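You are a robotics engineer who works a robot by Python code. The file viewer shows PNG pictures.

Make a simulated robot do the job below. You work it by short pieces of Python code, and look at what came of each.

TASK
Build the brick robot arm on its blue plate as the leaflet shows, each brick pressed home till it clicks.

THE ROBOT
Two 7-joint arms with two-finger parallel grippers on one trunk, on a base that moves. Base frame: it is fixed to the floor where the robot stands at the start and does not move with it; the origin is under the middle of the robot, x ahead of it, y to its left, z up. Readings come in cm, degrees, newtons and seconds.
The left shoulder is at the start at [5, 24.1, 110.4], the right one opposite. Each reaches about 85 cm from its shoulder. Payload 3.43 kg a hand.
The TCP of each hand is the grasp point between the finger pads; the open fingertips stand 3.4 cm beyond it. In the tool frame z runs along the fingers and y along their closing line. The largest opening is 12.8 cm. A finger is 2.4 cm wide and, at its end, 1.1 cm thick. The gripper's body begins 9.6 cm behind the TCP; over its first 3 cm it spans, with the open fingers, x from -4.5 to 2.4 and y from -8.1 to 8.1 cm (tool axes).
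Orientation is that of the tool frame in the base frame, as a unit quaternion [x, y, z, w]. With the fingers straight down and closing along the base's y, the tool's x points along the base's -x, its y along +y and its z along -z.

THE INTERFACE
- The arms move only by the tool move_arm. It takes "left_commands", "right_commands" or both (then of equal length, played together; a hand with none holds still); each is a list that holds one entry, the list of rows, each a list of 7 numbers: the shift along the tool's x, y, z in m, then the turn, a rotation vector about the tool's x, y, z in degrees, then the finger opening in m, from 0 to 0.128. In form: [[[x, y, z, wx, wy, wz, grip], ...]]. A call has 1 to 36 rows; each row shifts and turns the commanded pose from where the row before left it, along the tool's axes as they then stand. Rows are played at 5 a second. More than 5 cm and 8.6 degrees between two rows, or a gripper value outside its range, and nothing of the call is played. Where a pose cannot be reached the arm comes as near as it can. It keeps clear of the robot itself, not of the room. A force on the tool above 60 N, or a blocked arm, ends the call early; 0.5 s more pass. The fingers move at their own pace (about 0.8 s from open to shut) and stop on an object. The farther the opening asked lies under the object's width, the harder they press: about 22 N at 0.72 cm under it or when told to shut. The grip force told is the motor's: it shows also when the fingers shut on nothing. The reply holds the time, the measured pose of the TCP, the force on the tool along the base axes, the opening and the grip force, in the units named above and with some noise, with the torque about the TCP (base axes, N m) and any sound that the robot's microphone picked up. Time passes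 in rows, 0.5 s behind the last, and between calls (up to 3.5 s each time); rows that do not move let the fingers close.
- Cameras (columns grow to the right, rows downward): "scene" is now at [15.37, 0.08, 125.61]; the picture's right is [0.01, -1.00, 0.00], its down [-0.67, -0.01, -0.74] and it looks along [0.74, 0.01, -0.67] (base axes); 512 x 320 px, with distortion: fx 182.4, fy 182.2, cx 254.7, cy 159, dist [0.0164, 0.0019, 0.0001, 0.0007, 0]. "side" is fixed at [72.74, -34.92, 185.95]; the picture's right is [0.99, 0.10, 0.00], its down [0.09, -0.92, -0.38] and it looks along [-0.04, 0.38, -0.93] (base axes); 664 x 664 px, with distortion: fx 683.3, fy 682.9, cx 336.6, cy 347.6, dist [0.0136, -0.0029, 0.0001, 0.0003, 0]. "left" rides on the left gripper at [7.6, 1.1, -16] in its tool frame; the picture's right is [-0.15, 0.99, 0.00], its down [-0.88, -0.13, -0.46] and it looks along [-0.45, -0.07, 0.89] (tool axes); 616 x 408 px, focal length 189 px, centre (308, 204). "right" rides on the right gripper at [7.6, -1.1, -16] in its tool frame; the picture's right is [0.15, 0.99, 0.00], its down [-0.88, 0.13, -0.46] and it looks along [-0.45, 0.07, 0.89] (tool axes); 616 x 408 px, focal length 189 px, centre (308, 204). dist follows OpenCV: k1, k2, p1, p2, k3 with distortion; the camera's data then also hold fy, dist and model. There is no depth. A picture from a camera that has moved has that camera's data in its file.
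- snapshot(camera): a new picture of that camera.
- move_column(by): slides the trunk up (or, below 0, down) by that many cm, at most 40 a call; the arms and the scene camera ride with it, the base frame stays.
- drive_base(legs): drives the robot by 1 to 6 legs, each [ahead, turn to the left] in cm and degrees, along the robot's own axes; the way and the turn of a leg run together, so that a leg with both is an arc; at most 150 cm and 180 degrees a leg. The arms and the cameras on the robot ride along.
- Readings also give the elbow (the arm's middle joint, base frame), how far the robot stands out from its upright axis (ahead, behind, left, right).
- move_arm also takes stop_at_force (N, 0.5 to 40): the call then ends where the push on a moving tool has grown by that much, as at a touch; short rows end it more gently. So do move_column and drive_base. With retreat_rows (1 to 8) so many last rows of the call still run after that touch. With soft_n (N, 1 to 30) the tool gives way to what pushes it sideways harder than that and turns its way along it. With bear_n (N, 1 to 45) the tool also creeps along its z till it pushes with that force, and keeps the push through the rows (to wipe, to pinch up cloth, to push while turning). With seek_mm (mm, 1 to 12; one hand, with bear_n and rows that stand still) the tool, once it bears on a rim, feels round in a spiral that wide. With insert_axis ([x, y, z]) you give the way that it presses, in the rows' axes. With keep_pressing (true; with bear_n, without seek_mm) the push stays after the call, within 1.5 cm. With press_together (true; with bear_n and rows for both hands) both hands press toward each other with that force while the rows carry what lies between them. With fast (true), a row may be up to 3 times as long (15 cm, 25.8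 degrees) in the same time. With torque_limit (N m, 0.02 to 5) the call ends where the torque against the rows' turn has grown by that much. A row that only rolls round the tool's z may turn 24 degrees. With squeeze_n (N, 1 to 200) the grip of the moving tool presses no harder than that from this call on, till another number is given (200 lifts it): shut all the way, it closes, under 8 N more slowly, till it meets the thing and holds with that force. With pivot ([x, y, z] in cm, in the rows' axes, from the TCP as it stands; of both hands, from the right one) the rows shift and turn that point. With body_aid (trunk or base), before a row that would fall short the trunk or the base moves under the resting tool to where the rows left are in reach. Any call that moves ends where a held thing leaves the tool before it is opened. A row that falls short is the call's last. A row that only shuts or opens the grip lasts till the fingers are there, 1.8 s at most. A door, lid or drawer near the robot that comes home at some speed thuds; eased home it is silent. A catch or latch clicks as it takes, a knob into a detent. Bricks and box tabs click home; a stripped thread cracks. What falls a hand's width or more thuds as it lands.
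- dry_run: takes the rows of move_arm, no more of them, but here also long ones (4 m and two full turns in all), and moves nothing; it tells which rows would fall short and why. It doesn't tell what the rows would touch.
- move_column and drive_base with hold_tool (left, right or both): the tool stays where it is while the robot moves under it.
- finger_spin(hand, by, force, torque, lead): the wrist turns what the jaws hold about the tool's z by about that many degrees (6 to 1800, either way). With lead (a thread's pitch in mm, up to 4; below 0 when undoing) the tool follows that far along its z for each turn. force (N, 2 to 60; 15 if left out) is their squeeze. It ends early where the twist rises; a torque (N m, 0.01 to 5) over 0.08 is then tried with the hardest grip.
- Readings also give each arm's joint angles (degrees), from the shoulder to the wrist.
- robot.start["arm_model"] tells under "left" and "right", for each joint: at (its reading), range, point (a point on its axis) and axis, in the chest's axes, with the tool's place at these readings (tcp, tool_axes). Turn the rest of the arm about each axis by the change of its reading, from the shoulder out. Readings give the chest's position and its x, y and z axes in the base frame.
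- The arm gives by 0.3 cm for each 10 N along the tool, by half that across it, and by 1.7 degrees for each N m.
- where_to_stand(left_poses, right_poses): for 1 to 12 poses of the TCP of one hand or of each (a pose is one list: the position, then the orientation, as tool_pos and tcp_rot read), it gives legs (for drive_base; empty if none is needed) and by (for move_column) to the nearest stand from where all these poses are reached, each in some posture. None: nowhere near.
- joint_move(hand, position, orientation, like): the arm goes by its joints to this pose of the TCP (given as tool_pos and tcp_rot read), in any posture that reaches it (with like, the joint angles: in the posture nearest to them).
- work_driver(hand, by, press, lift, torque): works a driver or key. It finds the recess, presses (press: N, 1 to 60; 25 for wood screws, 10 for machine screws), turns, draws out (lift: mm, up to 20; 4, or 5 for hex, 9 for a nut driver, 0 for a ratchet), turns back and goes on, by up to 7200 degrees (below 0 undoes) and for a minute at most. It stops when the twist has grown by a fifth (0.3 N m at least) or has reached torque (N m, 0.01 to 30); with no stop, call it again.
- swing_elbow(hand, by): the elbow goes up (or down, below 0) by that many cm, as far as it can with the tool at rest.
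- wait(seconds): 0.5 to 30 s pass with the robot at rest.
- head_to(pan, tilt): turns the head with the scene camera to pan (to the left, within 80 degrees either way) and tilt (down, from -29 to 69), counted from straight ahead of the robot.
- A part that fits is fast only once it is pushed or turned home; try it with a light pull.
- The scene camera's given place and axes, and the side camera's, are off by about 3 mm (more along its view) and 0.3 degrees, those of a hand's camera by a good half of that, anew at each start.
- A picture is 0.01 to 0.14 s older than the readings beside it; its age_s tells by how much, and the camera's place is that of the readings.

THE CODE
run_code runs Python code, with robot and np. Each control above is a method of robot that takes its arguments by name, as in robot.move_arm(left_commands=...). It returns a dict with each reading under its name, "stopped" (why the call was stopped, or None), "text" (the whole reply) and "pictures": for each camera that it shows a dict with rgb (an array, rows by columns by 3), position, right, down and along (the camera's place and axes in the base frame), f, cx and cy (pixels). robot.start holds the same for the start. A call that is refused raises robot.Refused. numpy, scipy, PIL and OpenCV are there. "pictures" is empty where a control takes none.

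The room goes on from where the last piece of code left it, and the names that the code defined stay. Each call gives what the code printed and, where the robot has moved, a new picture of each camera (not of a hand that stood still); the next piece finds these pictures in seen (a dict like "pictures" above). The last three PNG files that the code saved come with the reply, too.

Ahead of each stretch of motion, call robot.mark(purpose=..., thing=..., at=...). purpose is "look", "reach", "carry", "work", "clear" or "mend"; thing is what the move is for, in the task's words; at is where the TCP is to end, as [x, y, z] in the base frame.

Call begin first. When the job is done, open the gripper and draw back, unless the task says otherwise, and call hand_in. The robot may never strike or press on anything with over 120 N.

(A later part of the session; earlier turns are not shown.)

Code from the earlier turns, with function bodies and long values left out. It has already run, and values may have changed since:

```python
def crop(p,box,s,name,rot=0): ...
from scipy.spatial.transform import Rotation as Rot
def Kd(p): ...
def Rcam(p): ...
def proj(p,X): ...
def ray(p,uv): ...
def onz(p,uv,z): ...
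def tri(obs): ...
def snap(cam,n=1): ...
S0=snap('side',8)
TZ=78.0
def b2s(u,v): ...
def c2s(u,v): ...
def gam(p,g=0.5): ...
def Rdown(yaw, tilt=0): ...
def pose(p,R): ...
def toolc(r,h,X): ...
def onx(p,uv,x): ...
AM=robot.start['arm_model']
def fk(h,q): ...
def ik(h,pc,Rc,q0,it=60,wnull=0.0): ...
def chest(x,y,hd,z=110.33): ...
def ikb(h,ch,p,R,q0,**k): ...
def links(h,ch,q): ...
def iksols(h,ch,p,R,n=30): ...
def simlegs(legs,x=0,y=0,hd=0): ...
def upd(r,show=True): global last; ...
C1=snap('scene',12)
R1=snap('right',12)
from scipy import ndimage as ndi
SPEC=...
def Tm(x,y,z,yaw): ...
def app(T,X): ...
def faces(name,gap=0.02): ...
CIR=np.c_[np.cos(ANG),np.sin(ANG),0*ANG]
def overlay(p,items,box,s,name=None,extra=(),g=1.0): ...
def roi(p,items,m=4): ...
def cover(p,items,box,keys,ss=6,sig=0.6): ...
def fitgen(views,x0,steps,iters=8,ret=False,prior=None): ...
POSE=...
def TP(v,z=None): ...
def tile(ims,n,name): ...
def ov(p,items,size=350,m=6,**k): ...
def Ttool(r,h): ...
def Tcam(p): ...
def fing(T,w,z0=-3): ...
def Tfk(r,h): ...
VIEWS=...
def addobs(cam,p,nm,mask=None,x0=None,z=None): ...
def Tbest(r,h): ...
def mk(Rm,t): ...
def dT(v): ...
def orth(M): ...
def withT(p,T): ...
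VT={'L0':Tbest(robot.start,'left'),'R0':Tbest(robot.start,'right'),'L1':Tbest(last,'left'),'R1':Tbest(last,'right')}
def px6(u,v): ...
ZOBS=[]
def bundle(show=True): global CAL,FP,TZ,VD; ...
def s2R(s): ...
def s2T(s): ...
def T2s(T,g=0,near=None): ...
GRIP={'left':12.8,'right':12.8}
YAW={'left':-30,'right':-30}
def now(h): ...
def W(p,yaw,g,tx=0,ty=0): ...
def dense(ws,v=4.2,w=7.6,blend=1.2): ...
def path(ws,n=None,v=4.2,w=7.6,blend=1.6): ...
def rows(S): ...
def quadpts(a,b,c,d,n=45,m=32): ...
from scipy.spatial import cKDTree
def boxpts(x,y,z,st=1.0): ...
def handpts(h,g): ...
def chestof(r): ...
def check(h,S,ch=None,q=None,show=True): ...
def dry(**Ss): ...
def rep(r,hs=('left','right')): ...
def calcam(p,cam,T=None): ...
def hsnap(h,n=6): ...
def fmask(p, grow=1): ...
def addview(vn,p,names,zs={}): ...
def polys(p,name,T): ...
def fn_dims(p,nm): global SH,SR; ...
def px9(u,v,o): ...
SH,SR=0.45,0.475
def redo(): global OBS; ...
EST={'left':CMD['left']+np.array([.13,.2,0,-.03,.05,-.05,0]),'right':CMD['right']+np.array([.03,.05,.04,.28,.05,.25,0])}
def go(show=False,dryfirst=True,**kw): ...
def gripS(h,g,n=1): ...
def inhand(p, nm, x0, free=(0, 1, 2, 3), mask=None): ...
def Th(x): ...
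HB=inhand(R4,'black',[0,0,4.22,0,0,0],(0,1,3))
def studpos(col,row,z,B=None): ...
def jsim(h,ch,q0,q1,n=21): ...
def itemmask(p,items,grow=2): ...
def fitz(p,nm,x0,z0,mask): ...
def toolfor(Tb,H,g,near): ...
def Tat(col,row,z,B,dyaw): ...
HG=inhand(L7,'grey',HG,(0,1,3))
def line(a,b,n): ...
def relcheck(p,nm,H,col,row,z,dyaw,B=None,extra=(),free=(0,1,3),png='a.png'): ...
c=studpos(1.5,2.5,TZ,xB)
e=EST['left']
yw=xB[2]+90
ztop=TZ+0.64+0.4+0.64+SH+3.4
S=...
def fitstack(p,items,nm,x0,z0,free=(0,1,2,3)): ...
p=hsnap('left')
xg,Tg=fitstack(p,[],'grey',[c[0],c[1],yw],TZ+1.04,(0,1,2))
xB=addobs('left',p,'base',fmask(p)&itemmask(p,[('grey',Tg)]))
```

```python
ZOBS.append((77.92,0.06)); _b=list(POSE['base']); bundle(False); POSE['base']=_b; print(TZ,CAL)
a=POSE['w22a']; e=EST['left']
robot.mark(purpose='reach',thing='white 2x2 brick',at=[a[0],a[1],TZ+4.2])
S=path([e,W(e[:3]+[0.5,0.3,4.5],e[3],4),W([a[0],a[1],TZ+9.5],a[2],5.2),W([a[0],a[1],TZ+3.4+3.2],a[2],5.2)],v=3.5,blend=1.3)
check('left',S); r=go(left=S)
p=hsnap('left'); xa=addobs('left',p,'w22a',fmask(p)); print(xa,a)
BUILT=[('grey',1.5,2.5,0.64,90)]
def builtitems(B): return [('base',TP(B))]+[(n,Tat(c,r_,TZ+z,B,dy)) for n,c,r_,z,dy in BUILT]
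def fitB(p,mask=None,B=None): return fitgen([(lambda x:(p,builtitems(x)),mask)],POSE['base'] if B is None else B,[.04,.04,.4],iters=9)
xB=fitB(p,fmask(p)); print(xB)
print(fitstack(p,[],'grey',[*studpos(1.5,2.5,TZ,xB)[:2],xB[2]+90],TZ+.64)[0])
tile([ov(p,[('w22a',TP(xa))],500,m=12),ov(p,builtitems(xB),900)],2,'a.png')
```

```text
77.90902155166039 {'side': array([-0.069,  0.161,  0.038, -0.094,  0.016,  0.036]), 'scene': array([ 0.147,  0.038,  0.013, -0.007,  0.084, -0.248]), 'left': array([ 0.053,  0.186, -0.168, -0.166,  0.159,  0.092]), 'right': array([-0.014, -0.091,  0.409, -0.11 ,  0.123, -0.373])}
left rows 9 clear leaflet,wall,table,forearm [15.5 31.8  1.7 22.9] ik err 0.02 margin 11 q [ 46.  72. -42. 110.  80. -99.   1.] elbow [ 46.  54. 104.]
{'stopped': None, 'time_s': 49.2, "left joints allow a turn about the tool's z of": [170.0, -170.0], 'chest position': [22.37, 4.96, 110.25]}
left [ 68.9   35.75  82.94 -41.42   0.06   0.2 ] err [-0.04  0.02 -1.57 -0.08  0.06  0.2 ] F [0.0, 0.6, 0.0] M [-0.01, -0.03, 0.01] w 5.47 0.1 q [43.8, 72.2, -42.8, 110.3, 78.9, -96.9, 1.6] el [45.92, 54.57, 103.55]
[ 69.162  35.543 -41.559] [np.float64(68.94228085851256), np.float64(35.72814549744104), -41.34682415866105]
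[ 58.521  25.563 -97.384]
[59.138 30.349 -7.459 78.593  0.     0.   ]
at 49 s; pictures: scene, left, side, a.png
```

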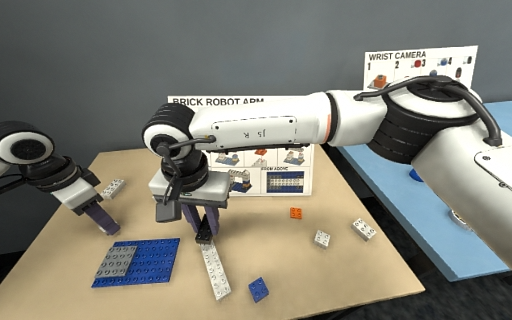

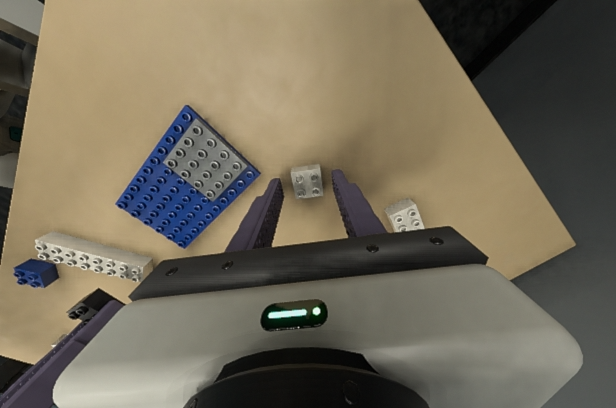

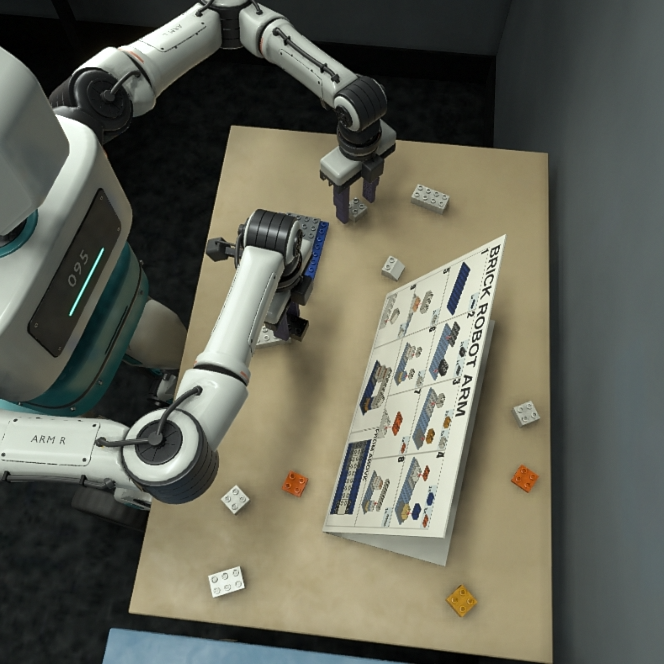

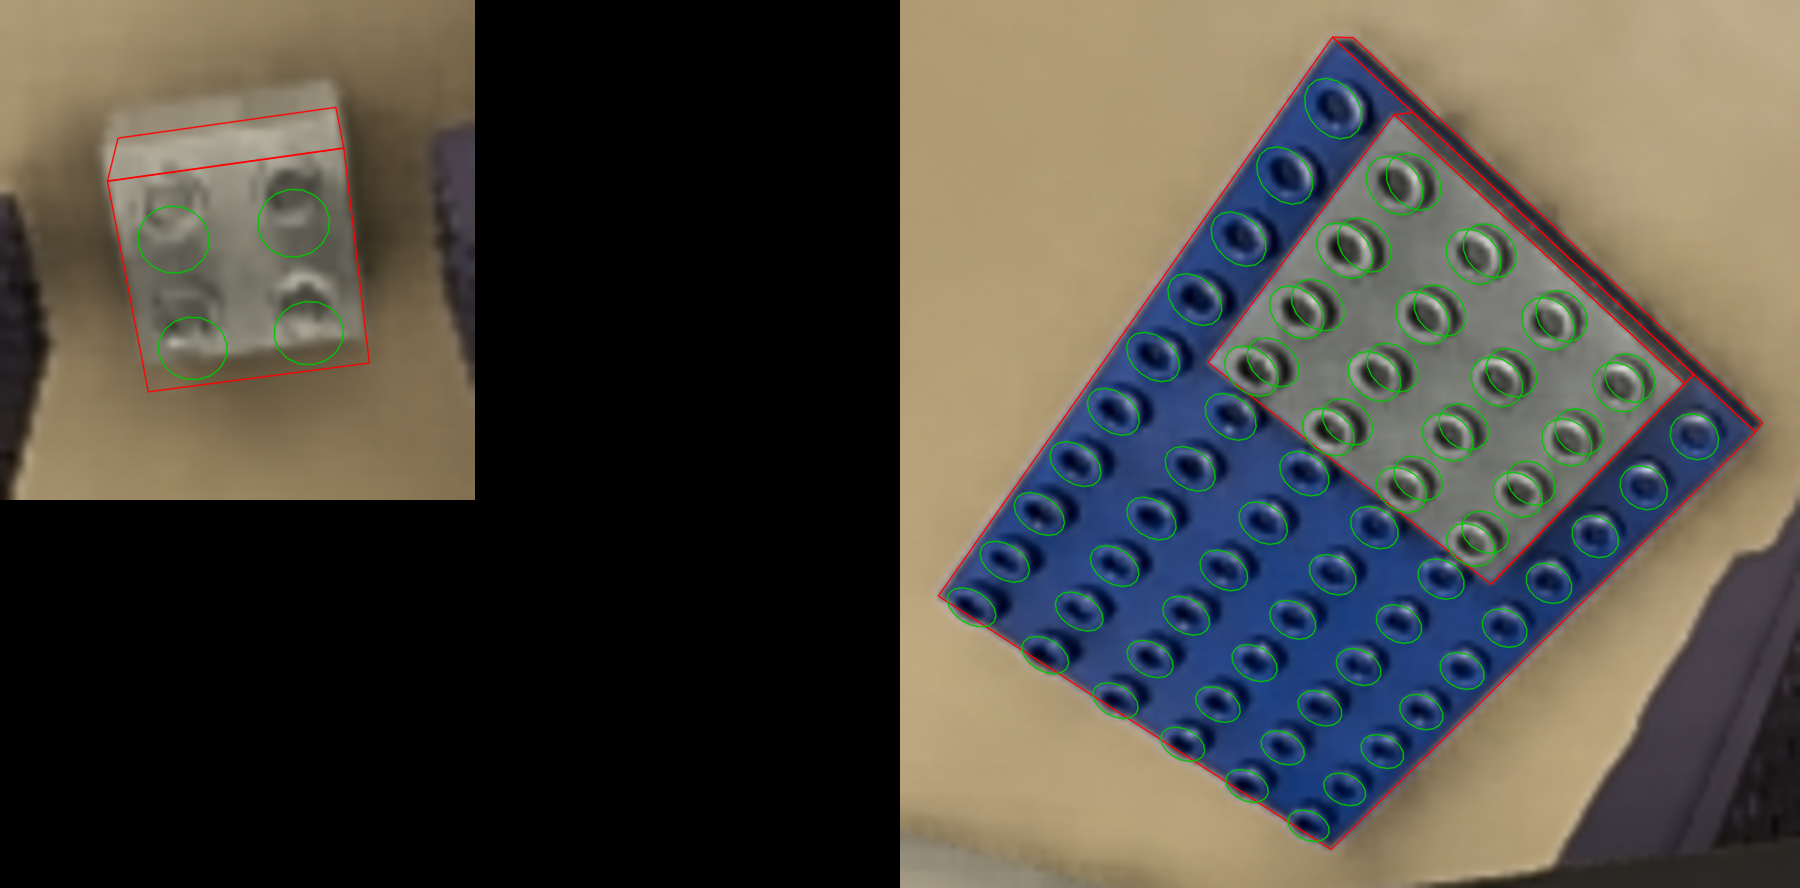

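```python
POSE['base']=list(xB); EST['left']=now('left')
def feat(p):
    if 'ft' not in p:
        l=np.log(p.get('f32',p['rgb']).astype(np.float32)+12)
        p['ft']=np.stack([100*l.mean(2),200*(l[...,0]-l[...,2]),200*(l[...,1]-(l[...,0]+l[...,2])/2)],-1)
    return p['ft']
def fitgen(views,x0,steps,iters=8,ret=False,coarse=False):
    x=np.array(x0,float); steps=np.array(steps,float)
    for it in range(iters):
        sig=1.5 if (coarse and it<iters//3) else 0.7
        JJ=[];rr=[]
        for fn,mask in views:
            p,items=fn(x); box=roi(p,items,6); keys={}
            if box[2]-box[0]<4 or box[3]-box[1]<4: continue
            ss=6 if (box[2]-box[0])*(box[3]-box[1])<6000 else 4
            C=cover(p,items,box,keys,ss,sig); n=C.shape[2]
            I=feat(p)[box[1]:box[3],box[0]:box[2]]
            I=ndi.gaussian_filter(I,(np.sqrt(sig**2-0.6**2),)*2+(0,))
            fg=1-C[...,0]; m=ndi.binary_dilation(fg>0.5,iterations=4)
            if mask is not None: m&=mask[box[1]:box[3],box[0]:box[2]]
            if m.sum()<30: continue
            mf=m.astype(np.float32); g=lambda A:ndi.gaussian_filter(A,(3,3)+(0,)*(A.ndim-2)); nm_=g(mf)+1e-6
            def hp(A): return (A-0.9*g(A*mf[...,None])/nm_[...,None])[m]
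            def des(C): return hp(C[...,:n])
            A=des(C); y=hp(I-I[m].mean(0)); w=np.ones(len(y))
            for k in range(3):
                Aw=A*w[:,None]; G=np.linalg.inv(Aw.T@Aw+1e-2*np.eye(A.shape[1])); col=G@(Aw.T@(y*w[:,None]))
                res=y-A@col; e=np.linalg.norm(res,axis=1); sc=max(3,2.0*np.median(e)); w=1/np.sqrt(1+(e/sc/1.5)**2)
            fitgen.cost=float(np.mean(e))
            Js=[]
            for i in range(len(x)):
                d=np.zeros(len(x)); d[i]=steps[i]
                D=hp((cover(*fn(x+d),box,keys,ss,sig)[...,:n]-cover(*fn(x-d),box,keys,ss,sig)[...,:n])@col/2)*w[:,None]
                D-=Aw@(G@(Aw.T@D)); Js.append(D.ravel()/sc)
            JJ.append(np.array(Js).T); rr.append((res*w[:,None]).ravel()/sc)
        J=np.vstack(JJ); r_=np.concatenate(rr)
        Hs=J.T@J+1e-3*np.eye(len(x))
        dx=np.linalg.solve(Hs,J.T@r_); x=x+np.clip(dx*1.3,-4,4)*steps
    return (x,np.sqrt(np.diag(np.linalg.inv(Hs)))*steps) if ret else x
for d in ([0,0,0],[.15,0,0],[-.15,0,0],[0,.15,3],[0,-.15,-3]):
    xa=addobs('left',p,'w22a',fmask(p),x0=np.array(a)+d); print(xa,fitgen.cost)
print(fitB(p,fmask(p)))
R6=hsnap('right'); print(inhand(R6,'black',HB,(0,1,3)),inhand(R6,'black',HB,(0,1,2,3)))
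ov(p,[('w22a',TP(xa))],700,m=12,name='a.png');
```

```text
[ 68.845  35.839 -41.288] 7.775331572605768
[ 68.845  35.837 -41.431] 7.786442854968084
[ 68.842  35.836 -41.385] 7.805659188598597
[ 68.842  35.835 -41.457] 7.844981303269562
[ 68.845  35.837 -41.419] 7.787003896217561
[ 58.518  25.56  -97.418]
[-0.045 -0.021  4.22  -0.429  0.     0.   ] [-0.233  0.003  4.664 -0.4    0.     0.   ]
at 49 s; pictures: a.png
```

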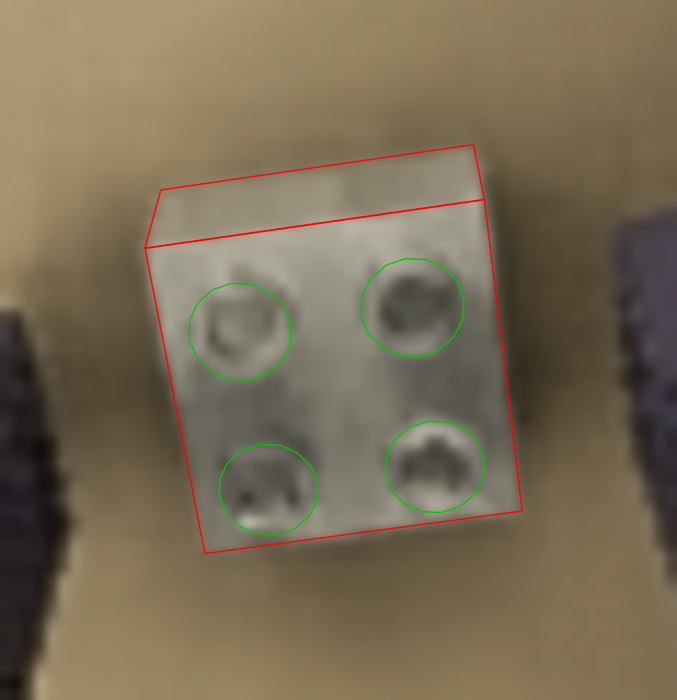

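```python
def colr(p,nm):
    T=TP(POSE[nm]); h=SPEC[nm][2]; f=p['f32']
    samp=lambda X:np.array([ndi.map_coordinates(f[...,k],proj(p,app(T,X))[:,::-1].T,order=1) for k in range(3)]).T
    top=samp([[0 if nm!='slope' else -0.8,0,h]]).mean(0); rr=SPEC[nm][0]*0.8+3.5
    tb=np.median(samp(CIR*rr),0); return top.round(),tb.round(),(top/tb).round(2)
for vn,cam in (('S0','side'),('C0','scene'),('L1','left'),('R1','right')):
    p_=VIEWS[vn][1]; p_=calcam(p_,cam,VT.get(vn))
    for nm in ('w22a','w22b','w22c','w23','w24','w28','slope','orA','orB'):
        if nm in VIEWS[vn][2]: print(vn,nm,*colr(p_,nm))
```

```text
S0 w22a [178. 183. 167.] [164. 153. 117.] [1.08 1.2  1.43]
S0 w22b [236. 243. 231.] [190. 177. 138.] [1.24 1.37 1.67]
S0 w22c [165. 170. 155.] [140. 129.  97.] [1.18 1.31 1.59]
S0 w23 [238. 246. 237.] [185. 174. 138.] [1.29 1.42 1.72]
S0 w24 [175. 180. 165.] [161. 149. 113.] [1.09 1.2  1.46]
S0 w28 [203. 209. 192.] [174. 161. 124.] [1.17 1.3  1.54]
S0 slope [200. 205. 189.] [175. 164. 126.] [1.15 1.25 1.51]
S0 orA [217. 146. 108.] [187. 174. 136.] [1.16 0.84 0.79]
S0 orB [178.  87.  23.] [150. 140. 104.] [1.18 0.62 0.22]
C0 w22a [231. 228. 210.] [193. 173. 134.] [1.2  1.32 1.57]
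C0 w22b [255. 255. 240.] [236. 211. 161.] [1.08 1.21 1.49]
C0 w23 [242. 239. 221.] [227. 203. 155.] [1.06 1.18 1.43]
C0 w24 [191. 188. 171.] [188. 168. 130.] [1.02 1.12 1.31]
C0 slope [239. 235. 215.] [206. 185. 142.] [1.16 1.27 1.51]
C0 orA [253. 129.  41.] [229. 204. 159.] [1.1  0.63 0.26]
L1 w22a [156. 153. 138.] [158. 140. 104.] [0.99 1.09 1.33]
L1 w22b [197. 192. 174.] [175. 154. 116.] [1.12 1.24 1.5 ]
L1 w24 [194. 189. 172.] [171. 151. 112.] [1.13 1.25 1.53]
L1 w28 [247. 244. 239.] [179. 160. 125.] [1.37 1.53 1.92]
L1 slope [161. 158. 142.] [167. 148. 111.] [0.96 1.07 1.28]
R1 w22a [167. 169. 157.] [159. 144. 116.] [1.05 1.17 1.35]
R1 w22b [209. 211. 197.] [193. 178. 142.] [1.08 1.19 1.39]
R1 w24 [204. 206. 193.] [178. 163. 125.] [1.15 1.27 1.54]
R1 w28 [237. 240. 226.] [194. 178. 139.] [1.22 1.35 1.62]
R1 slope [169. 171. 160.] [179. 164. 127.] [0.95 1.05 1.26]
R1 orA [220. 105.  28.] [199. 182. 145.] [1.1  0.58 0.2 ]
at 49 s; pictures: none, as the robot has not moved
```

```python
def pickS(h,x,yaw,tip,wid,gopen,after,v=3.5,tx=0,ty=0,off=0.0):
    e=EST[h]; c=np.array(x[:2])+off*np.array([np.cos(np.radians(yaw)),np.sin(np.radians(yaw))])
    g=W([c[0],c[1],TZ+3.4+tip],yaw,gopen,tx,ty); d=e[2]-g[2]
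    A=path([e,g+[0,0,min(1.5,d/2),0,0,0,0],g],v=1.5,blend=1.4,n=int(np.ceil(d/1.5+1.5)))
    gc=g.copy(); gc[6]=wid-1.0
    ws=[gc]+[np.r_[w[:6],gc[6]] for w in after]
    B=path(ws,v=v,blend=1.4) if after else np.array([gc])
    return np.vstack([A,[gc],B])
S=pickS('left',xa,xa[2],0.85,3.2,4.8,[W([xa[0],xa[1],87],xa[2],0),W([65,38,87.5],-8,0)])
print(S.round(2)); check('left',S)
r=go(left=S)
robot.mark(purpose='carry',thing='black 2x4 brick',at=[57.7,19.2,82.8])
p=hsnap('left'); HA=inhand(p,'w22a',[0,0,4.25,0,0,0],(0,1,3)); print(HA)
ov(p,[('w22a',p['T']@Th(HA))],600,m=12,name='a.png');
```

```text
[[ 68.9   35.75  82.94 -41.42   0.06   0.2    5.2 ]
 [ 68.88  35.78  82.74 -41.42   0.04   0.13   5.07]
 [ 68.86  35.82  82.36 -41.42   0.01   0.04   4.87]
 [ 68.84  35.84  82.16 -41.42   0.     0.     4.8 ]
 [ 68.84  35.84  82.16 -41.42   0.     0.     2.2 ]
 [ 68.84  35.84  82.16 -41.42   0.     0.     2.2 ]
 [ 68.84  35.84  83.07 -41.42   0.     0.     2.2 ]
 [ 68.78  35.87  85.51 -40.85   0.     0.     2.2 ]
 [ 68.31  36.14  86.96 -36.77   0.     0.     2.2 ]
 [ 67.52  36.58  87.17 -29.89   0.     0.     2.2 ]
 [ 66.7   37.04  87.28 -22.78   0.     0.     2.2 ]
 [ 65.88  37.5   87.38 -15.69   0.     0.     2.2 ]
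 [ 65.22  37.88  87.47  -9.88   0.     0.     2.2 ]
 [ 65.    38.    87.5   -8.     0.     0.     2.2 ]]
left rows 13 clear leaflet,wall,table,forearm [15.3 31.7  0.8 22. ] ik err 0.02 margin 13 q [ 43.  84. -38. 118.  88. -96.  35.] elbow [ 42.  57. 108.]
{'stopped': None, 'time_s': 52.8, "left joints allow a turn about the tool's z of": [200.0, -130.0], 'chest position': [22.36, 4.96, 110.25]}
left [64.98 37.89 87.51 -7.77 -0.17  0.  ] err [-0.02 -0.11  0.01  0.23 -0.17  0.  ] F [-0.3, 0.1, 0.3] M [-0.01, -0.03, 0.0] w 3.06 19.8 q [42.3, 83.6, -37.8, 118.6, 87.9, -96.5, 35.9] el [42.29, 57.0, 108.04]
[ 0.007 -0.054  4.25  -1.406  0.     0.   ]
at 53 s; pictures: scene, left, side, a.png
```

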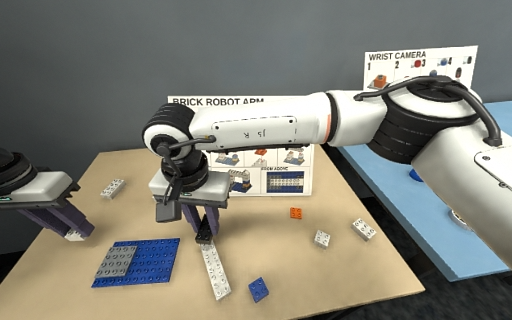

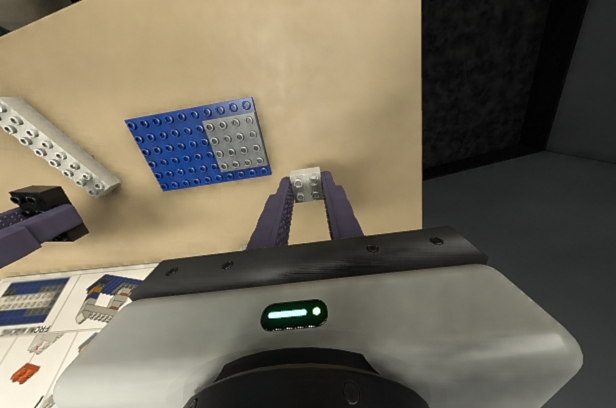

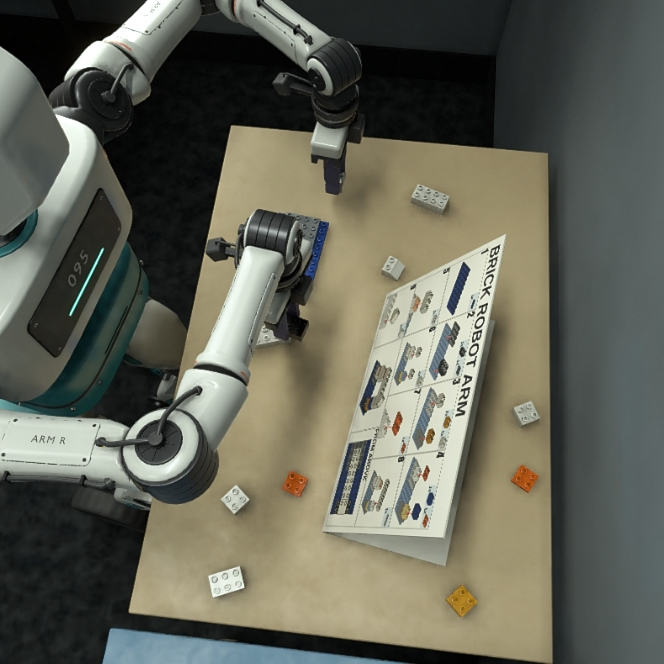

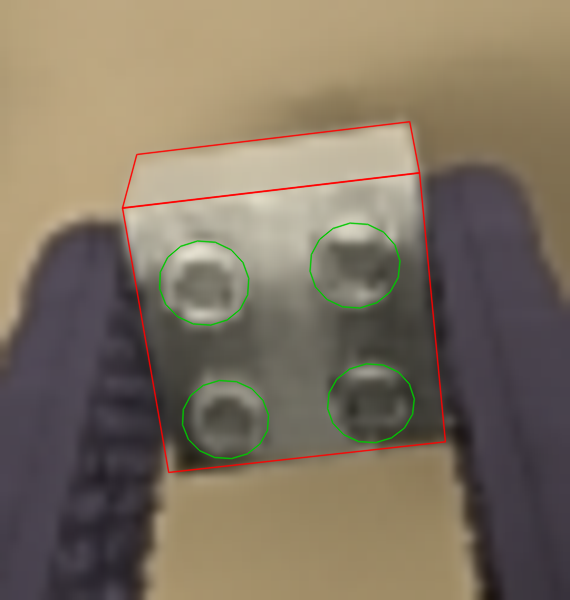

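```python
HA=inhand(p,'w22a',[0,-0.02,4.25,0.1,0,0],(0,)); print(HA)
S0c=calcam(S0,'side'); C1c=calcam(C1,'scene'); C2=calcam(snap('scene',6),'scene'); R1c=calcam(R1,'right',VT['R1'])
print(tri([(S0c,(505,235.5)),(C1c,(62.3,115)),(R1c,(590-62/4.7,335-76/4.7))]))
print(tri([(S0c,(444.3,537.3)),(C1c,(55+1202/6.5,90+42/6.5))]))
print(onz(S0c,np.array([[322.5,531],[386,294],[445.5,565.5],[494.5,320]]),TZ))
LF=np.array([[69.1,-22.1,77.9],[75.9,19.5,77.9],[83.9,-24.7,104.7],[90.8,16.5,104.7],[88.3,-25.3,77.9],[95.1,16.4,77.9]])
LTREE=cKDTree(np.vstack([quadpts(*LF[:4],90,60),quadpts(*LF[2:],90,60)]))
y=POSE['yellow']
for yaw in (-43.6,-133.6,-223.6,46.4):
    for ty in (-20,-10,0,10,20):
        s=W([0,0,0],yaw,4.6,0,ty); s[:3]=np.array([y[0],y[1],TZ+1.0])-s2R(s).apply([0,0,3.2])
        X=app(s2T(s),handpts('right',4.6)); d=LTREE.query(X)[0]
        print(yaw,ty,'clear',d.min().round(1),handpts('right',4.6)[d.argmin()].round(1),'wrist',app(s2T(s),[0,0,-23.6]).round(1))
```

```text
[ 0.005 -0.02   4.25   0.1    0.     0.   ]
(array([ 90.71 ,  16.639, 104.627]), [array([-0.064, -0.616]), array([-0.076, -0.421]), array([-1.246, -0.762])])
(array([ 84.097, -24.662, 103.239]), [array([-1.69 ,  2.675]), array([-1.224, -0.218])])
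[[ 69.194 -21.996  77.909]
 [ 75.94   19.486  77.909]
 [ 88.18  -25.152  77.909]
 [ 94.992  16.35   77.909]]
-43.6 -20 clear 0.1 [  4.9  -2.6 -18.3] wrist [ 83.8 -23.6 104.1]
-43.6 -10 clear 0.1 [  7.4  -2.6 -18.3] wrist [ 87.1 -26.7 105.3]
-43.6 0 clear 0.2 [  8.3   1.2 -15.7] wrist [ 90.4 -29.9 105.7]
-43.6 10 clear 0.8 [ 10.    0.2 -14.8] wrist [ 93.8 -33.1 105.3]
-43.6 20 clear 3.7 [1.2 2.3 3.4] wrist [ 97.1 -36.2 104.1]
-133.6 -20 clear 1.0 [ 1.2 -4.   2.5] wrist [ 96.8 -23.3 104.1]
-133.6 -10 clear 0.4 [-1.4 -6.5 -9.6] wrist [ 93.7 -26.5 105.3]
-133.6 0 clear 0.2 [ 0.5 -6.5 -9.6] wrist [ 90.4 -29.9 105.7]
-133.6 10 clear 0.4 [ 2.4 -6.5 -9.6] wrist [ 87.2 -33.3 105.3]
-133.6 20 clear 1.0 [ 1.2 -4.   3.4] wrist [ 84.1 -36.5 104.1]
-223.6 -20 clear 3.7 [-1.2 -2.3  3.4] wrist [ 97.1 -36.2 104.1]
-223.6 -10 clear 3.6 [-1.2 -2.3  3.4] wrist [ 93.8 -33.1 105.3]
-223.6 0 clear 2.1 [-4.5 -0.4 -9.6] wrist [ 90.4 -29.9 105.7]
-223.6 10 clear 0.1 [ -4.2   0.  -20.5] wrist [ 87.1 -26.7 105.3]
-223.6 20 clear 0.1 [ -1.8  -0.4 -11.4] wrist [ 83.8 -23.6 104.1]
46.4 -20 clear 1.0 [-1.2  4.   3.4] wrist [ 84.1 -36.5 104.1]
46.4 -10 clear 0.4 [-2.4  6.5 -9.6] wrist [ 87.2 -33.3 105.3]
46.4 0 clear 0.2 [-0.5  6.5 -9.6] wrist [ 90.4 -29.9 105.7]
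46.4 10 clear 0.4 [ 1.4  6.5 -9.6] wrist [ 93.7 -26.5 105.3]
46.4 20 clear 1.0 [-1.2  4.   2.5] wrist [ 96.8 -23.3 104.1]
at 53 s; pictures: none, as the robot has not moved
```

```python
def check(h,S,ch=None,q=None,show=True):
    ch=ch or chestof(last); q=np.array(last[h+'_joint angles']) if q is None else q; m=np.full(4,99.); em=0; lo,hi=np.array(AM[h]['range']).T; mg=99
    for s in S:
        X=app(s2T(s),handpts(h,s[6])); q,e=ikb(h,ch,s[:3],s2R(s),q); L=links(h,ch,q); em=max(em,e); mg=min(mg,np.minimum(q-lo,hi-q).min())
        t=np.linspace(0,1,30); fa=L[3]+t[:,None]*(L[5]-L[3])
        m=np.minimum(m,[LTREE.query(X)[0].min(),106.8-X[:,0].max(),X[:,2].min()-TZ,(LTREE.query(fa)[0]-(5-1.4*t)).min()])
    if show: print(show if isinstance(show,str) else h,'rows',len(S)-1,'clr',m.round(1),'err %.2f mg %.0f'%(em,mg),'q',q.round(),'el',L[3].round())
    return q
y=POSE['yellow']; bl=POSE['blue']
sB=W([57.7,19.2,82.8],-7.4,4)
for hd in (14,22,30):
  for cz in (110,120):
    ch=chest(22.4,4.95,hd,cz); print('==',hd,cz)
    q,e=ikb('right',ch,[52,22,88],Rdown(10),np.array(last['right_joint angles']))
    q=check('right',path([W([52,22,88],10,2),sB]),ch,q,'black')
    Sy=path([sB,sB+[0,0,6,0,0,0,0],W([58,-15,92],-110,4.6),W([75,-38,94],-190,4.6),W([92,-33,90],-223.6,4.6),W([y[0],y[1],86],-223.6,4.6),W([y[0],y[1],82.1],-223.6,4.6)])
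    q=check('right',Sy,ch,q,'yellow')
    q=check('right',Sy[::-1],ch,q,False)
    for nm,yw in (('blue',19-90),('w22b',-40),('w23',22.6-90),('orA',-18.5),('w28',18-90)):
        a=POSE[nm]; check('right',path([sB+[0,0,6,0,0,0,0],W([a[0],a[1],88],yw,4),W([a[0],a[1],82],yw,4)]),ch,q,nm)
```

```text
== 14 110
black rows 5 clr [16.7 44.4  1.5 18.4] err 0.01 mg 20 q [  94.    4. -100.   95.  -87.   80.  -68.] el [ 63. -10. 112.]
yellow rows 35 clr [2.1 6.  0.8 1.9] err 0.01 mg 7 q [  91.   45. -105.   39.  -78.   81.   50.] el [ 61. -31. 110.]
blue rows 12 clr [18.2 44.4  0.7 17.8] err 0.63 mg 1 q [  99.   32. -110.  143.  -96.   75.   15.] el [ 63. -25. 114.]
w22b rows 13 clr [11.2 44.4  0.7 18.7] err 0.55 mg 1 q [ 100.   87. -112.  143.  -99.   82.  -69.] el [ 44. -46. 110.]
w23 rows 16 clr [11.4 43.8  0.7 18.7] err 0.02 mg 2 q [ 105.  112. -112.  135.  -99.   88.  -74.] el [ 31. -48. 107.]
orA rows 12 clr [ 4.4 37.8  0.7 15.3] err 0.02 mg 17 q [  98.   71. -108.  126.  -94.   80.  -92.] el [ 52. -42. 111.]
w28 rows 12 clr [16.1 44.4  0.7 17.8] err 0.02 mg 22 q [  99.   20. -108.  122.  -90.   73.    6.] el [ 64. -19. 114.]
== 14 120
black rows 5 clr [16.7 44.4  1.5 21.3] err 0.01 mg 18 q [  85.    1. -109.   90.  -96.   71.  -68.] el [ 63.  -9. 116.]
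yellow rows 35 clr [2.1 6.  0.8 1.7] err 0.01 mg 6 q [  79.   37. -109.   25.  -70.   72.   43.] el [ 62. -28. 114.]
blue rows 12 clr [18.2 44.4  0.7 18.9] err 0.01 mg 4 q [  85.   30. -122.  137. -119.   70.   18.] el [ 63. -24. 117.]
w22b rows 13 clr [11.2 44.4  0.7 21.7] err 0.02 mg 3 q [  95.   78. -132.  136. -118.   65.  -62.] el [ 48. -45. 119.]
w23 rows 16 clr [11.4 43.8  0.7 21.7] err 0.02 mg 4 q [ 102.  105. -132.  128. -113.   69.  -70.] el [ 34. -48. 117.]
orA rows 12 clr [ 4.4 37.8  0.7 15.3] err 0.02 mg 20 q [  93.   64. -124.  119. -105.   63.  -89.] el [ 54. -40. 120.]
w28 rows 12 clr [16.1 44.4  0.7 19.4] err 0.02 mg 26 q [  87.   18. -116.  116. -105.   67.    8.] el [ 64. -17. 118.]
== 22 110
black rows 5 clr [16.7 44.4  1.5 15.9] err 0.01 mg 29 q [  94.   14. -101.  103.  -88.   79.  -62.] el [ 66.  -9. 112.]
yellow rows 35 clr [2.1 6.  0.8 2.5] err 0.23 mg 1 q [  94.   62. -107.   53.  -80.   80.   55.] el [ 61. -34. 110.]
blue rows 12 clr [18.2 44.4  0.7 14.5] err 2.71 mg 1 q [  98.   37. -111.  143.  -93.   77.   17.] el [ 66. -22. 113.]
w22b rows 13 clr [11.2 44.4  0.7 16.8] err 2.39 mg 1 q [ 102.  101. -114.  143.  -97.   86.  -75.] el [ 44. -46. 108.]
w23 rows 16 clr [11.4 43.8  0.7 16.9] err 1.74 mg 1 q [ 112.  130. -112.  138. -103.   97.  -81.] el [ 30. -45. 102.]
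orA rows 12 clr [ 4.4 37.8  0.7 15.3] err 0.02 mg 10 q [ 102.   85. -112.  132.  -96.   82.  -92.] el [ 52. -42. 110.]
w28 rows 12 clr [16.1 44.4  0.7 15.9] err 0.02 mg 15 q [ 102.   28. -111.  129.  -91.   72.   13.] el [ 67. -17. 115.]
== 22 120
black rows 5 clr [16.7 44.4  1.5 18.8] err 0.01 mg 27 q [  85.   11. -110.   98.  -98.   70.  -61.] el [ 66.  -8. 117.]
yellow rows 35 clr [2.1 6.  0.8 2.6] err 0.38 mg 1 q [  83.   56. -113.   44.  -71.   67.   51.] el [ 63. -31. 117.]
blue rows 12 clr [18.2 44.4  0.7 15.9] err 1.02 mg 1 q [  81.   38. -122.  142. -125.   74.   24.] el [ 66. -23. 115.]
w22b rows 13 clr [11.2 44.4  0.7 19.9] err 1.28 mg 1 q [  88.   94. -128.  141. -123.   66.  -64.] el [ 47. -45. 119.]
w23 rows 16 clr [11.4 43.8  0.7 19.9] err 0.80 mg 1 q [  98.  122. -128.  131. -115.   70.  -75.] el [ 33. -46. 117.]
orA rows 12 clr [ 4.4 37.8  0.7 15.3] err 0.00 mg 13 q [  96.   78. -128.  126. -109.   63.  -88.] el [ 55. -40. 120.]
w28 rows 12 clr [16.1 44.4  0.7 17.2] err 0.02 mg 19 q [  87.   26. -117.  122. -109.   68.   14.] el [ 67. -16. 118.]
== 30 110
black rows 5 clr [16.7 44.4  1.5 13.6] err 0.01 mg 32 q [  95.   23. -102.  111.  -89.   79.  -56.] el [ 69.  -8. 112.]
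yellow rows 35 clr [2.1 6.  0.8 2.7] err 2.11 mg 1 q [  99.   77. -112.   62.  -82.   80.   57.] el [ 61. -35. 111.]
blue rows 12 clr [18.2 44.4  0.7 11.7] err 4.86 mg 1 q [  95.   43. -110.  143.  -91.   80.   20.] el [ 69. -19. 111.]
w22b rows 13 clr [11.2 44.4  0.7 15.5] err 4.01 mg 1 q [ 108.  120. -116.  143.  -96.   93.  -85.] el [ 42. -44. 105.]
w23 rows 16 clr [11.4 43.8  0.7 15.6] err 3.43 mg 1 q [ 108.  146. -105.  140. -103.   98.  -88.] el [ 28. -41. 102.]
orA rows 12 clr [ 4.4 37.8  0.7 15.1] err 0.00 mg 4 q [ 109.  102. -117.  138.  -99.   87.  -94.] el [ 51. -42. 108.]
w28 rows 12 clr [16.1 44.4  0.7 14.5] err 0.02 mg 8 q [ 105.   37. -115.  136.  -93.   70.   19.] el [ 69. -15. 116.]
== 30 120
black rows 5 clr [16.7 44.4  1.5 16.8] err 0.02 mg 35 q [  86.   20. -111.  106. -100.   69.  -55.] el [ 69.  -6. 117.]
yellow rows 35 clr [2.1 6.  0.8 2.9] err 2.17 mg 1 q [  85.   71. -116.   55.  -72.   64.   53.] el [ 63. -33. 118.]
blue rows 12 clr [18.2 44.4  0.7 12.8] err 2.99 mg 1 q [  68.   48. -112.  143. -127.   81.   22.] el [ 67. -22. 111.]
w22b rows 13 clr [11.2 44.4  0.7 17. ] err 2.91 mg 1 q [  76.  107. -121.  143. -125.   61.  -66.] el [ 47. -43. 121.]
w23 rows 16 clr [11.4 43.8  0.7 17. ] err 2.42 mg 1 q [  87.  134. -123.  132. -114.   63.  -79.] el [ 33. -44. 120.]
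orA rows 12 clr [ 4.4 37.8  0.7 15.3] err 0.00 mg 7 q [  92.   93. -126.  131. -113.   65.  -89.] el [ 54. -40. 119.]
w28 rows 12 clr [16.1 44.4  0.7 14.1] err 0.02 mg 12 q [  82.   37. -114.  129. -114.   72.   19.] el [ 69. -16. 115.]
at 53 s; pictures: none, as the robot has not moved
```

```python
r=upd(robot.drive_base(legs=[[0,26]],hold_tool='both'),False); CMD={}
for h in ('left','right'): EST[h]=now(h); YAW[h]=EST[h][3]
rep(r); print(r['robot x, y, heading'])
pR=hsnap('right'); HB=inhand(pR,'black',[-.04,-.02,4.2,-0.2,0,0],(0,)); print(HB)
xB=fitB(pR,fmask(pR)&itemmask(pR,[('black',pR['T']@Th(HB))])); print(xB)
pL=hsnap('left'); print(fitB(pL,fmask(pL)))
```

```text
{'stopped': None, 'time_s': 57.4, 'chest position': [22.37, 4.97, 110.27]}
left [65.07 37.84 87.57 -7.96  0.01  0.21] err  F [-1.0, 0.1, 0.2] M [0.03, 0.02, 0.02] w 3.06 19.2 q [65.9, 34.8, -53.4, 93.1, 70.2, -112.2, 25.3] el [40.53, 51.54, 100.51]
right [ 60.1    9.02  87.98 -16.94   0.     0.  ] err  F [-0.2, -0.9, 0.3] M [0.02, -0.01, -0.02] w 3.07 19.6 q [98.9, 24.9, -97.0, 112.1, -83.7, 84.0, -61.9] el [63.88, -20.48, 114.67]
[22.42, 4.75, 14.7]
[-0.036 -0.02   4.2   -0.2    0.     0.   ]
[ 58.643  25.649 -97.212]
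[ 58.625  25.461 -97.187]
at 57 s; pictures: scene, side
```

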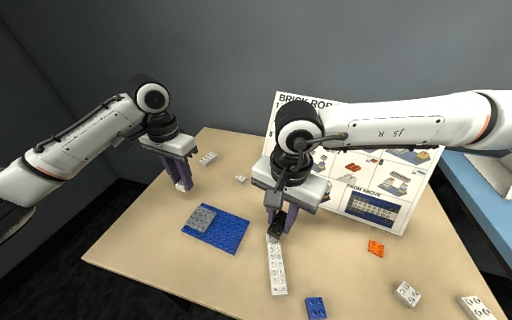

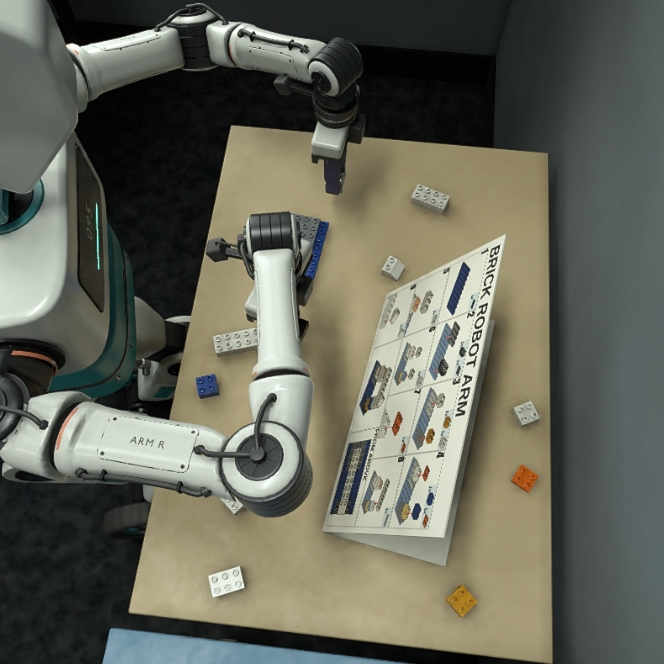

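```python
POSE['base']=[58.58,25.58,-97.3]
def align(h,nm,H,col,row,z,dyaw,free=(0,),png='a.png',n=8):
    p=hsnap(h,n); H=inhand(p,nm,H,free); Tb=p['T']@Th(H)
    xB=fitB(p,fmask(p)&itemmask(p,[(nm,Tb)])); Tt=Tat(col,row,TZ+z,xB,dyaw); Rl=np.linalg.inv(Tt)@Tb
    print('H',H,'base',xB,'rel',Rl[:3,3],np.degrees(Rot.from_matrix(Rl[:3,:3]).as_rotvec()))
    ov(p,builtitems(xB)+[(nm,Tb)],1100,name=png,g=0.8)
    sT=T2s(Tt@np.linalg.inv(Th(H)),GRIP[h],YAW[h]); sN=T2s(p['T'],GRIP[h],YAW[h])
    return H,xB,sT-sN
sT=toolfor(Tat(8.5,2.5,TZ+0.64+SH+0.35,POSE['base'],90),HB,2.2,-7); e=EST['right']
S=path([e,sT+[0,-0.5,3,0,0,0,0],sT+[0,0,1.5,0,0,0,0],sT],v=2.5); check('right',S); r=go(right=S)
HB,xB,d=align('right','black',HB,8.5,2.5,0.64,90); print(d)
```

```text
right rows 8 clr [14.  41.8  2.2 17.6] err 0.01 mg 28 q [ 94.   5. -99.  96. -87.  81. -68.] el [ 64. -10. 112.]
{'stopped': None, 'time_s': 59.3, "right joints allow a turn about the tool's z of": [240.0, -100.0], 'chest position': [22.37, 4.96, 110.27]}
right [57.69 19.23 83.58 -7.09  0.17  0.02] err [-0.05 -0.02  0.03  0.01  0.17  0.02] F [0.2, -1.4, 0.1] M [0.0, -0.04, 0.0] w 3.07 19.7 q [93.1, 4.9, -98.7, 95.7, -87.6, 81.5, -67.8] el [63.5, -9.88, 111.48]
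H [-0.014 -0.02   4.2   -0.2    0.     0.   ] base [ 58.634  25.649 -97.242] rel [-0.117 -0.118  0.834] [-0.169  0.02  -0.052]
[ 0.128  0.091 -0.834  0.052 -0.169 -0.021  0.   ]
at 59 s; pictures: scene, right, side, a.png
```

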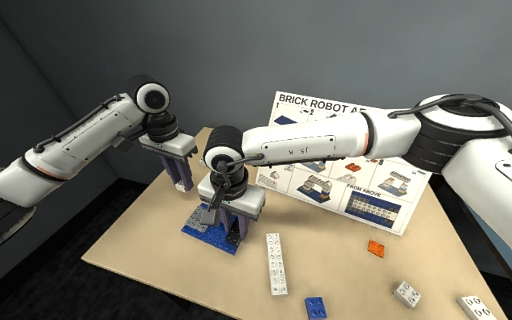

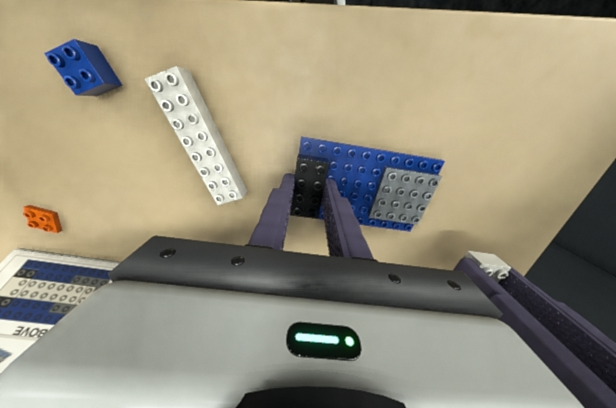

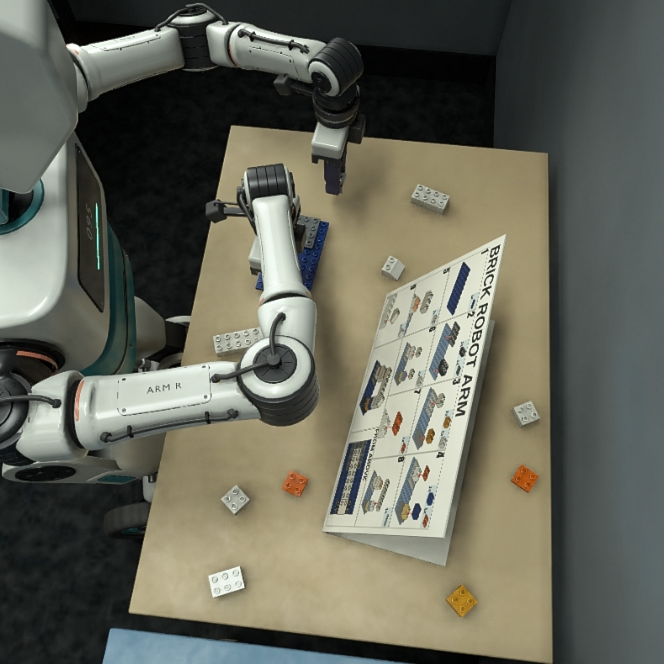

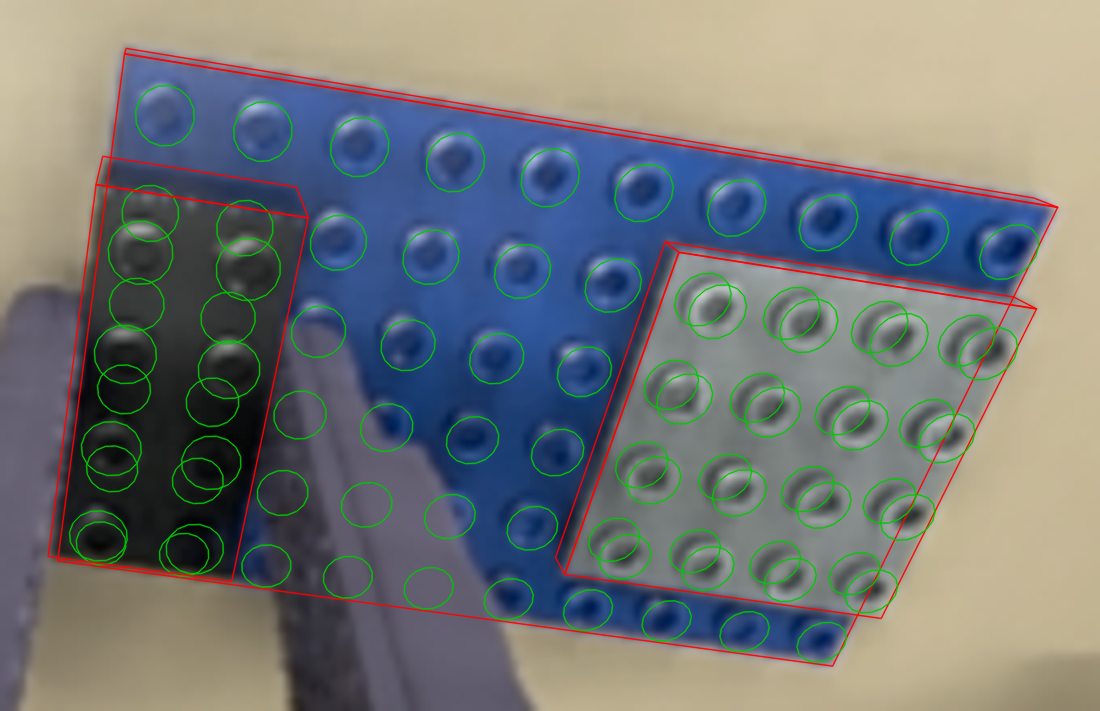

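```python
def settle(h,d,above=0.5,n=3):
    e=EST[h]; b=e+d*np.array([1,1,1,1,0.5,0.5,0])+[0,0,above,0,0,0,0]
    m=b.copy(); m[2]=(e[2]+b[2])/2
    return go(**{h:np.array([e,m,b])})
def press(h,F,n=6):
    z0=EST[h].copy()
    r=go(**{h:line(EST[h],EST[h],n)},bear_n=F)
    f=r[h+'_wrist_force'][2]; m=now(h)
    EST[h]=z0.copy(); EST[h][2]=m[2]-0.037*f
    return r
settle('right',d)
robot.mark(purpose='work',thing='black 2x4 brick',at=[57.8,19.3,82.7])
r=press('right',25)
```

```text
{'stopped': None, 'time_s': 60.0, "right joints allow a turn about the tool's z of": [240.0, -100.0], 'chest position': [22.37, 4.97, 110.27]}
right [57.84 19.33 83.27 -7.13  0.28  0.07] err [-0.02 -0.02  0.05 -0.08  0.36  0.08] F [-0.1, 0.5, -0.2] M [0.02, 0.02, 0.02] w 3.07 19.9 q [92.8, 4.6, -99.0, 95.0, -87.8, 81.3, -68.1] el [63.47, -9.89, 111.28]
{'stopped': None, 'time_s': 61.3, 'left_mean force': [0.03, -0.08, -0.26], 'right_mean force': [-0.81, -2.52, 19.4], "right joints allow a turn about the tool's z of": [240.0, -100.0], 'chest position': [22.3, 4.93, 110.25]}
right [57.95 19.43 83.11 -7.1  -0.15 -0.05] err [ 0.09  0.09 -0.1  -0.05 -0.06 -0.04] F [-1.3, -1.5, 22.6] M [-0.14, 0.08, -0.01] w 3.08 19.6 q [92.5, 4.8, -99.0, 94.9, -88.2, 80.9, -68.4] el [63.69, -9.73, 111.16]
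at 61 s; pictures: scene, right, side
```

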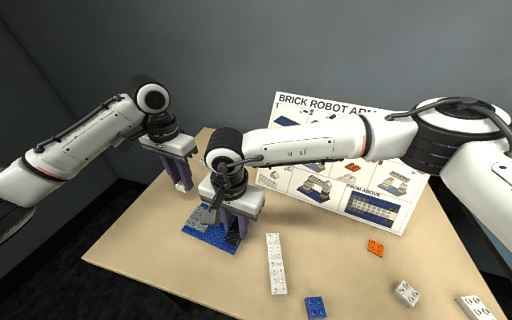

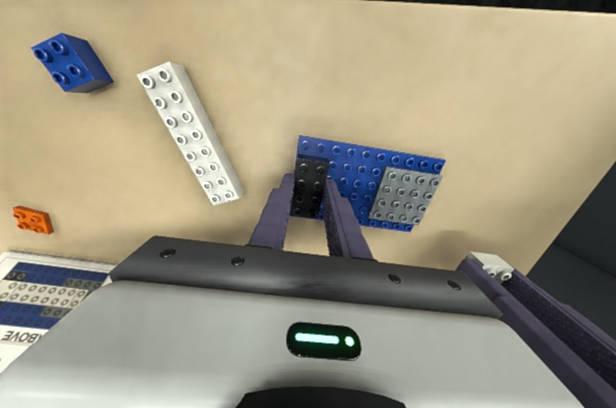

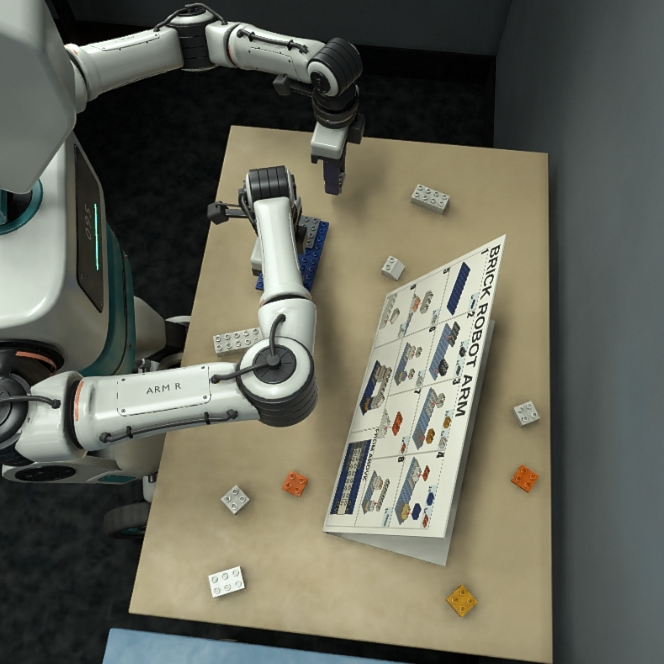

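```python
HB[2]=4.15
HB,xB,d=align('right','black',HB,8.5,2.5,0.64,90); print(d)
```

```text
H [-0.021 -0.02   4.15  -0.2    0.     0.   ] base [ 58.729  25.687 -97.338] rel [0.053 0.09  0.413] [ 0.145 -0.05   0.038]
[-0.059 -0.072 -0.413 -0.038  0.145  0.05   0.   ]
at 61 s; pictures: a.png
```

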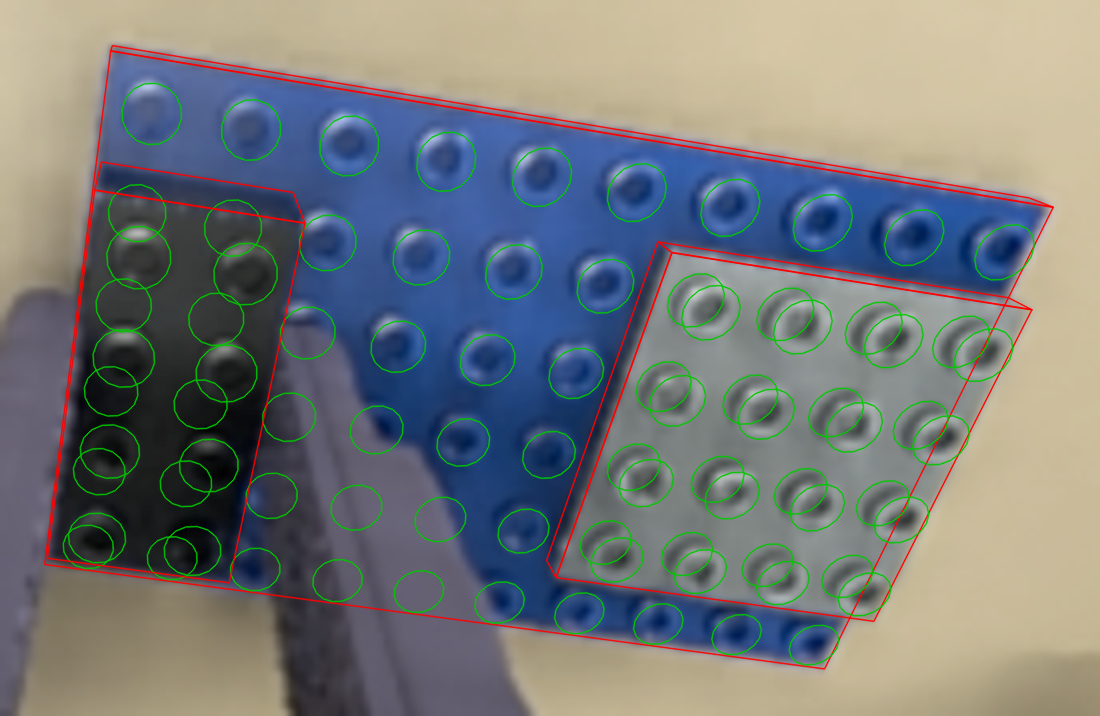

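```python
r=press('right',38,6)
HB,xB,d=align('right','black',HB,8.5,2.5,0.64,90,free=(0,)); print(d)
```

```text
{'stopped': None, 'time_s': 62.7, 'left_mean force': [-0.01, 0.12, -0.05], 'right_mean force': [-1.82, -4.76, 35.15], "right joints allow a turn about the tool's z of": [240.0, -100.0], 'chest position': [22.23, 4.92, 110.2]}
right [57.99 19.46 82.91 -7.09 -0.02 -0.13] err [ 0.13  0.11  0.63 -0.04  0.07 -0.12] F [-1.6, -5.1, 38.0] M [-0.32, 0.11, 0.02] w 3.09 20.6 q [92.3, 4.6, -99.2, 94.6, -88.4, 80.9, -68.5] el [63.51, -9.63, 110.86]
H [-0.067 -0.02   4.15  -0.2    0.     0.   ] base [ 58.736  25.664 -97.359] rel [0.128 0.133 0.211] [ 0.019 -0.128  0.069]
[-0.134 -0.115 -0.211 -0.069  0.018  0.128  0.   ]
at 63 s; pictures: scene, side, a.png
```

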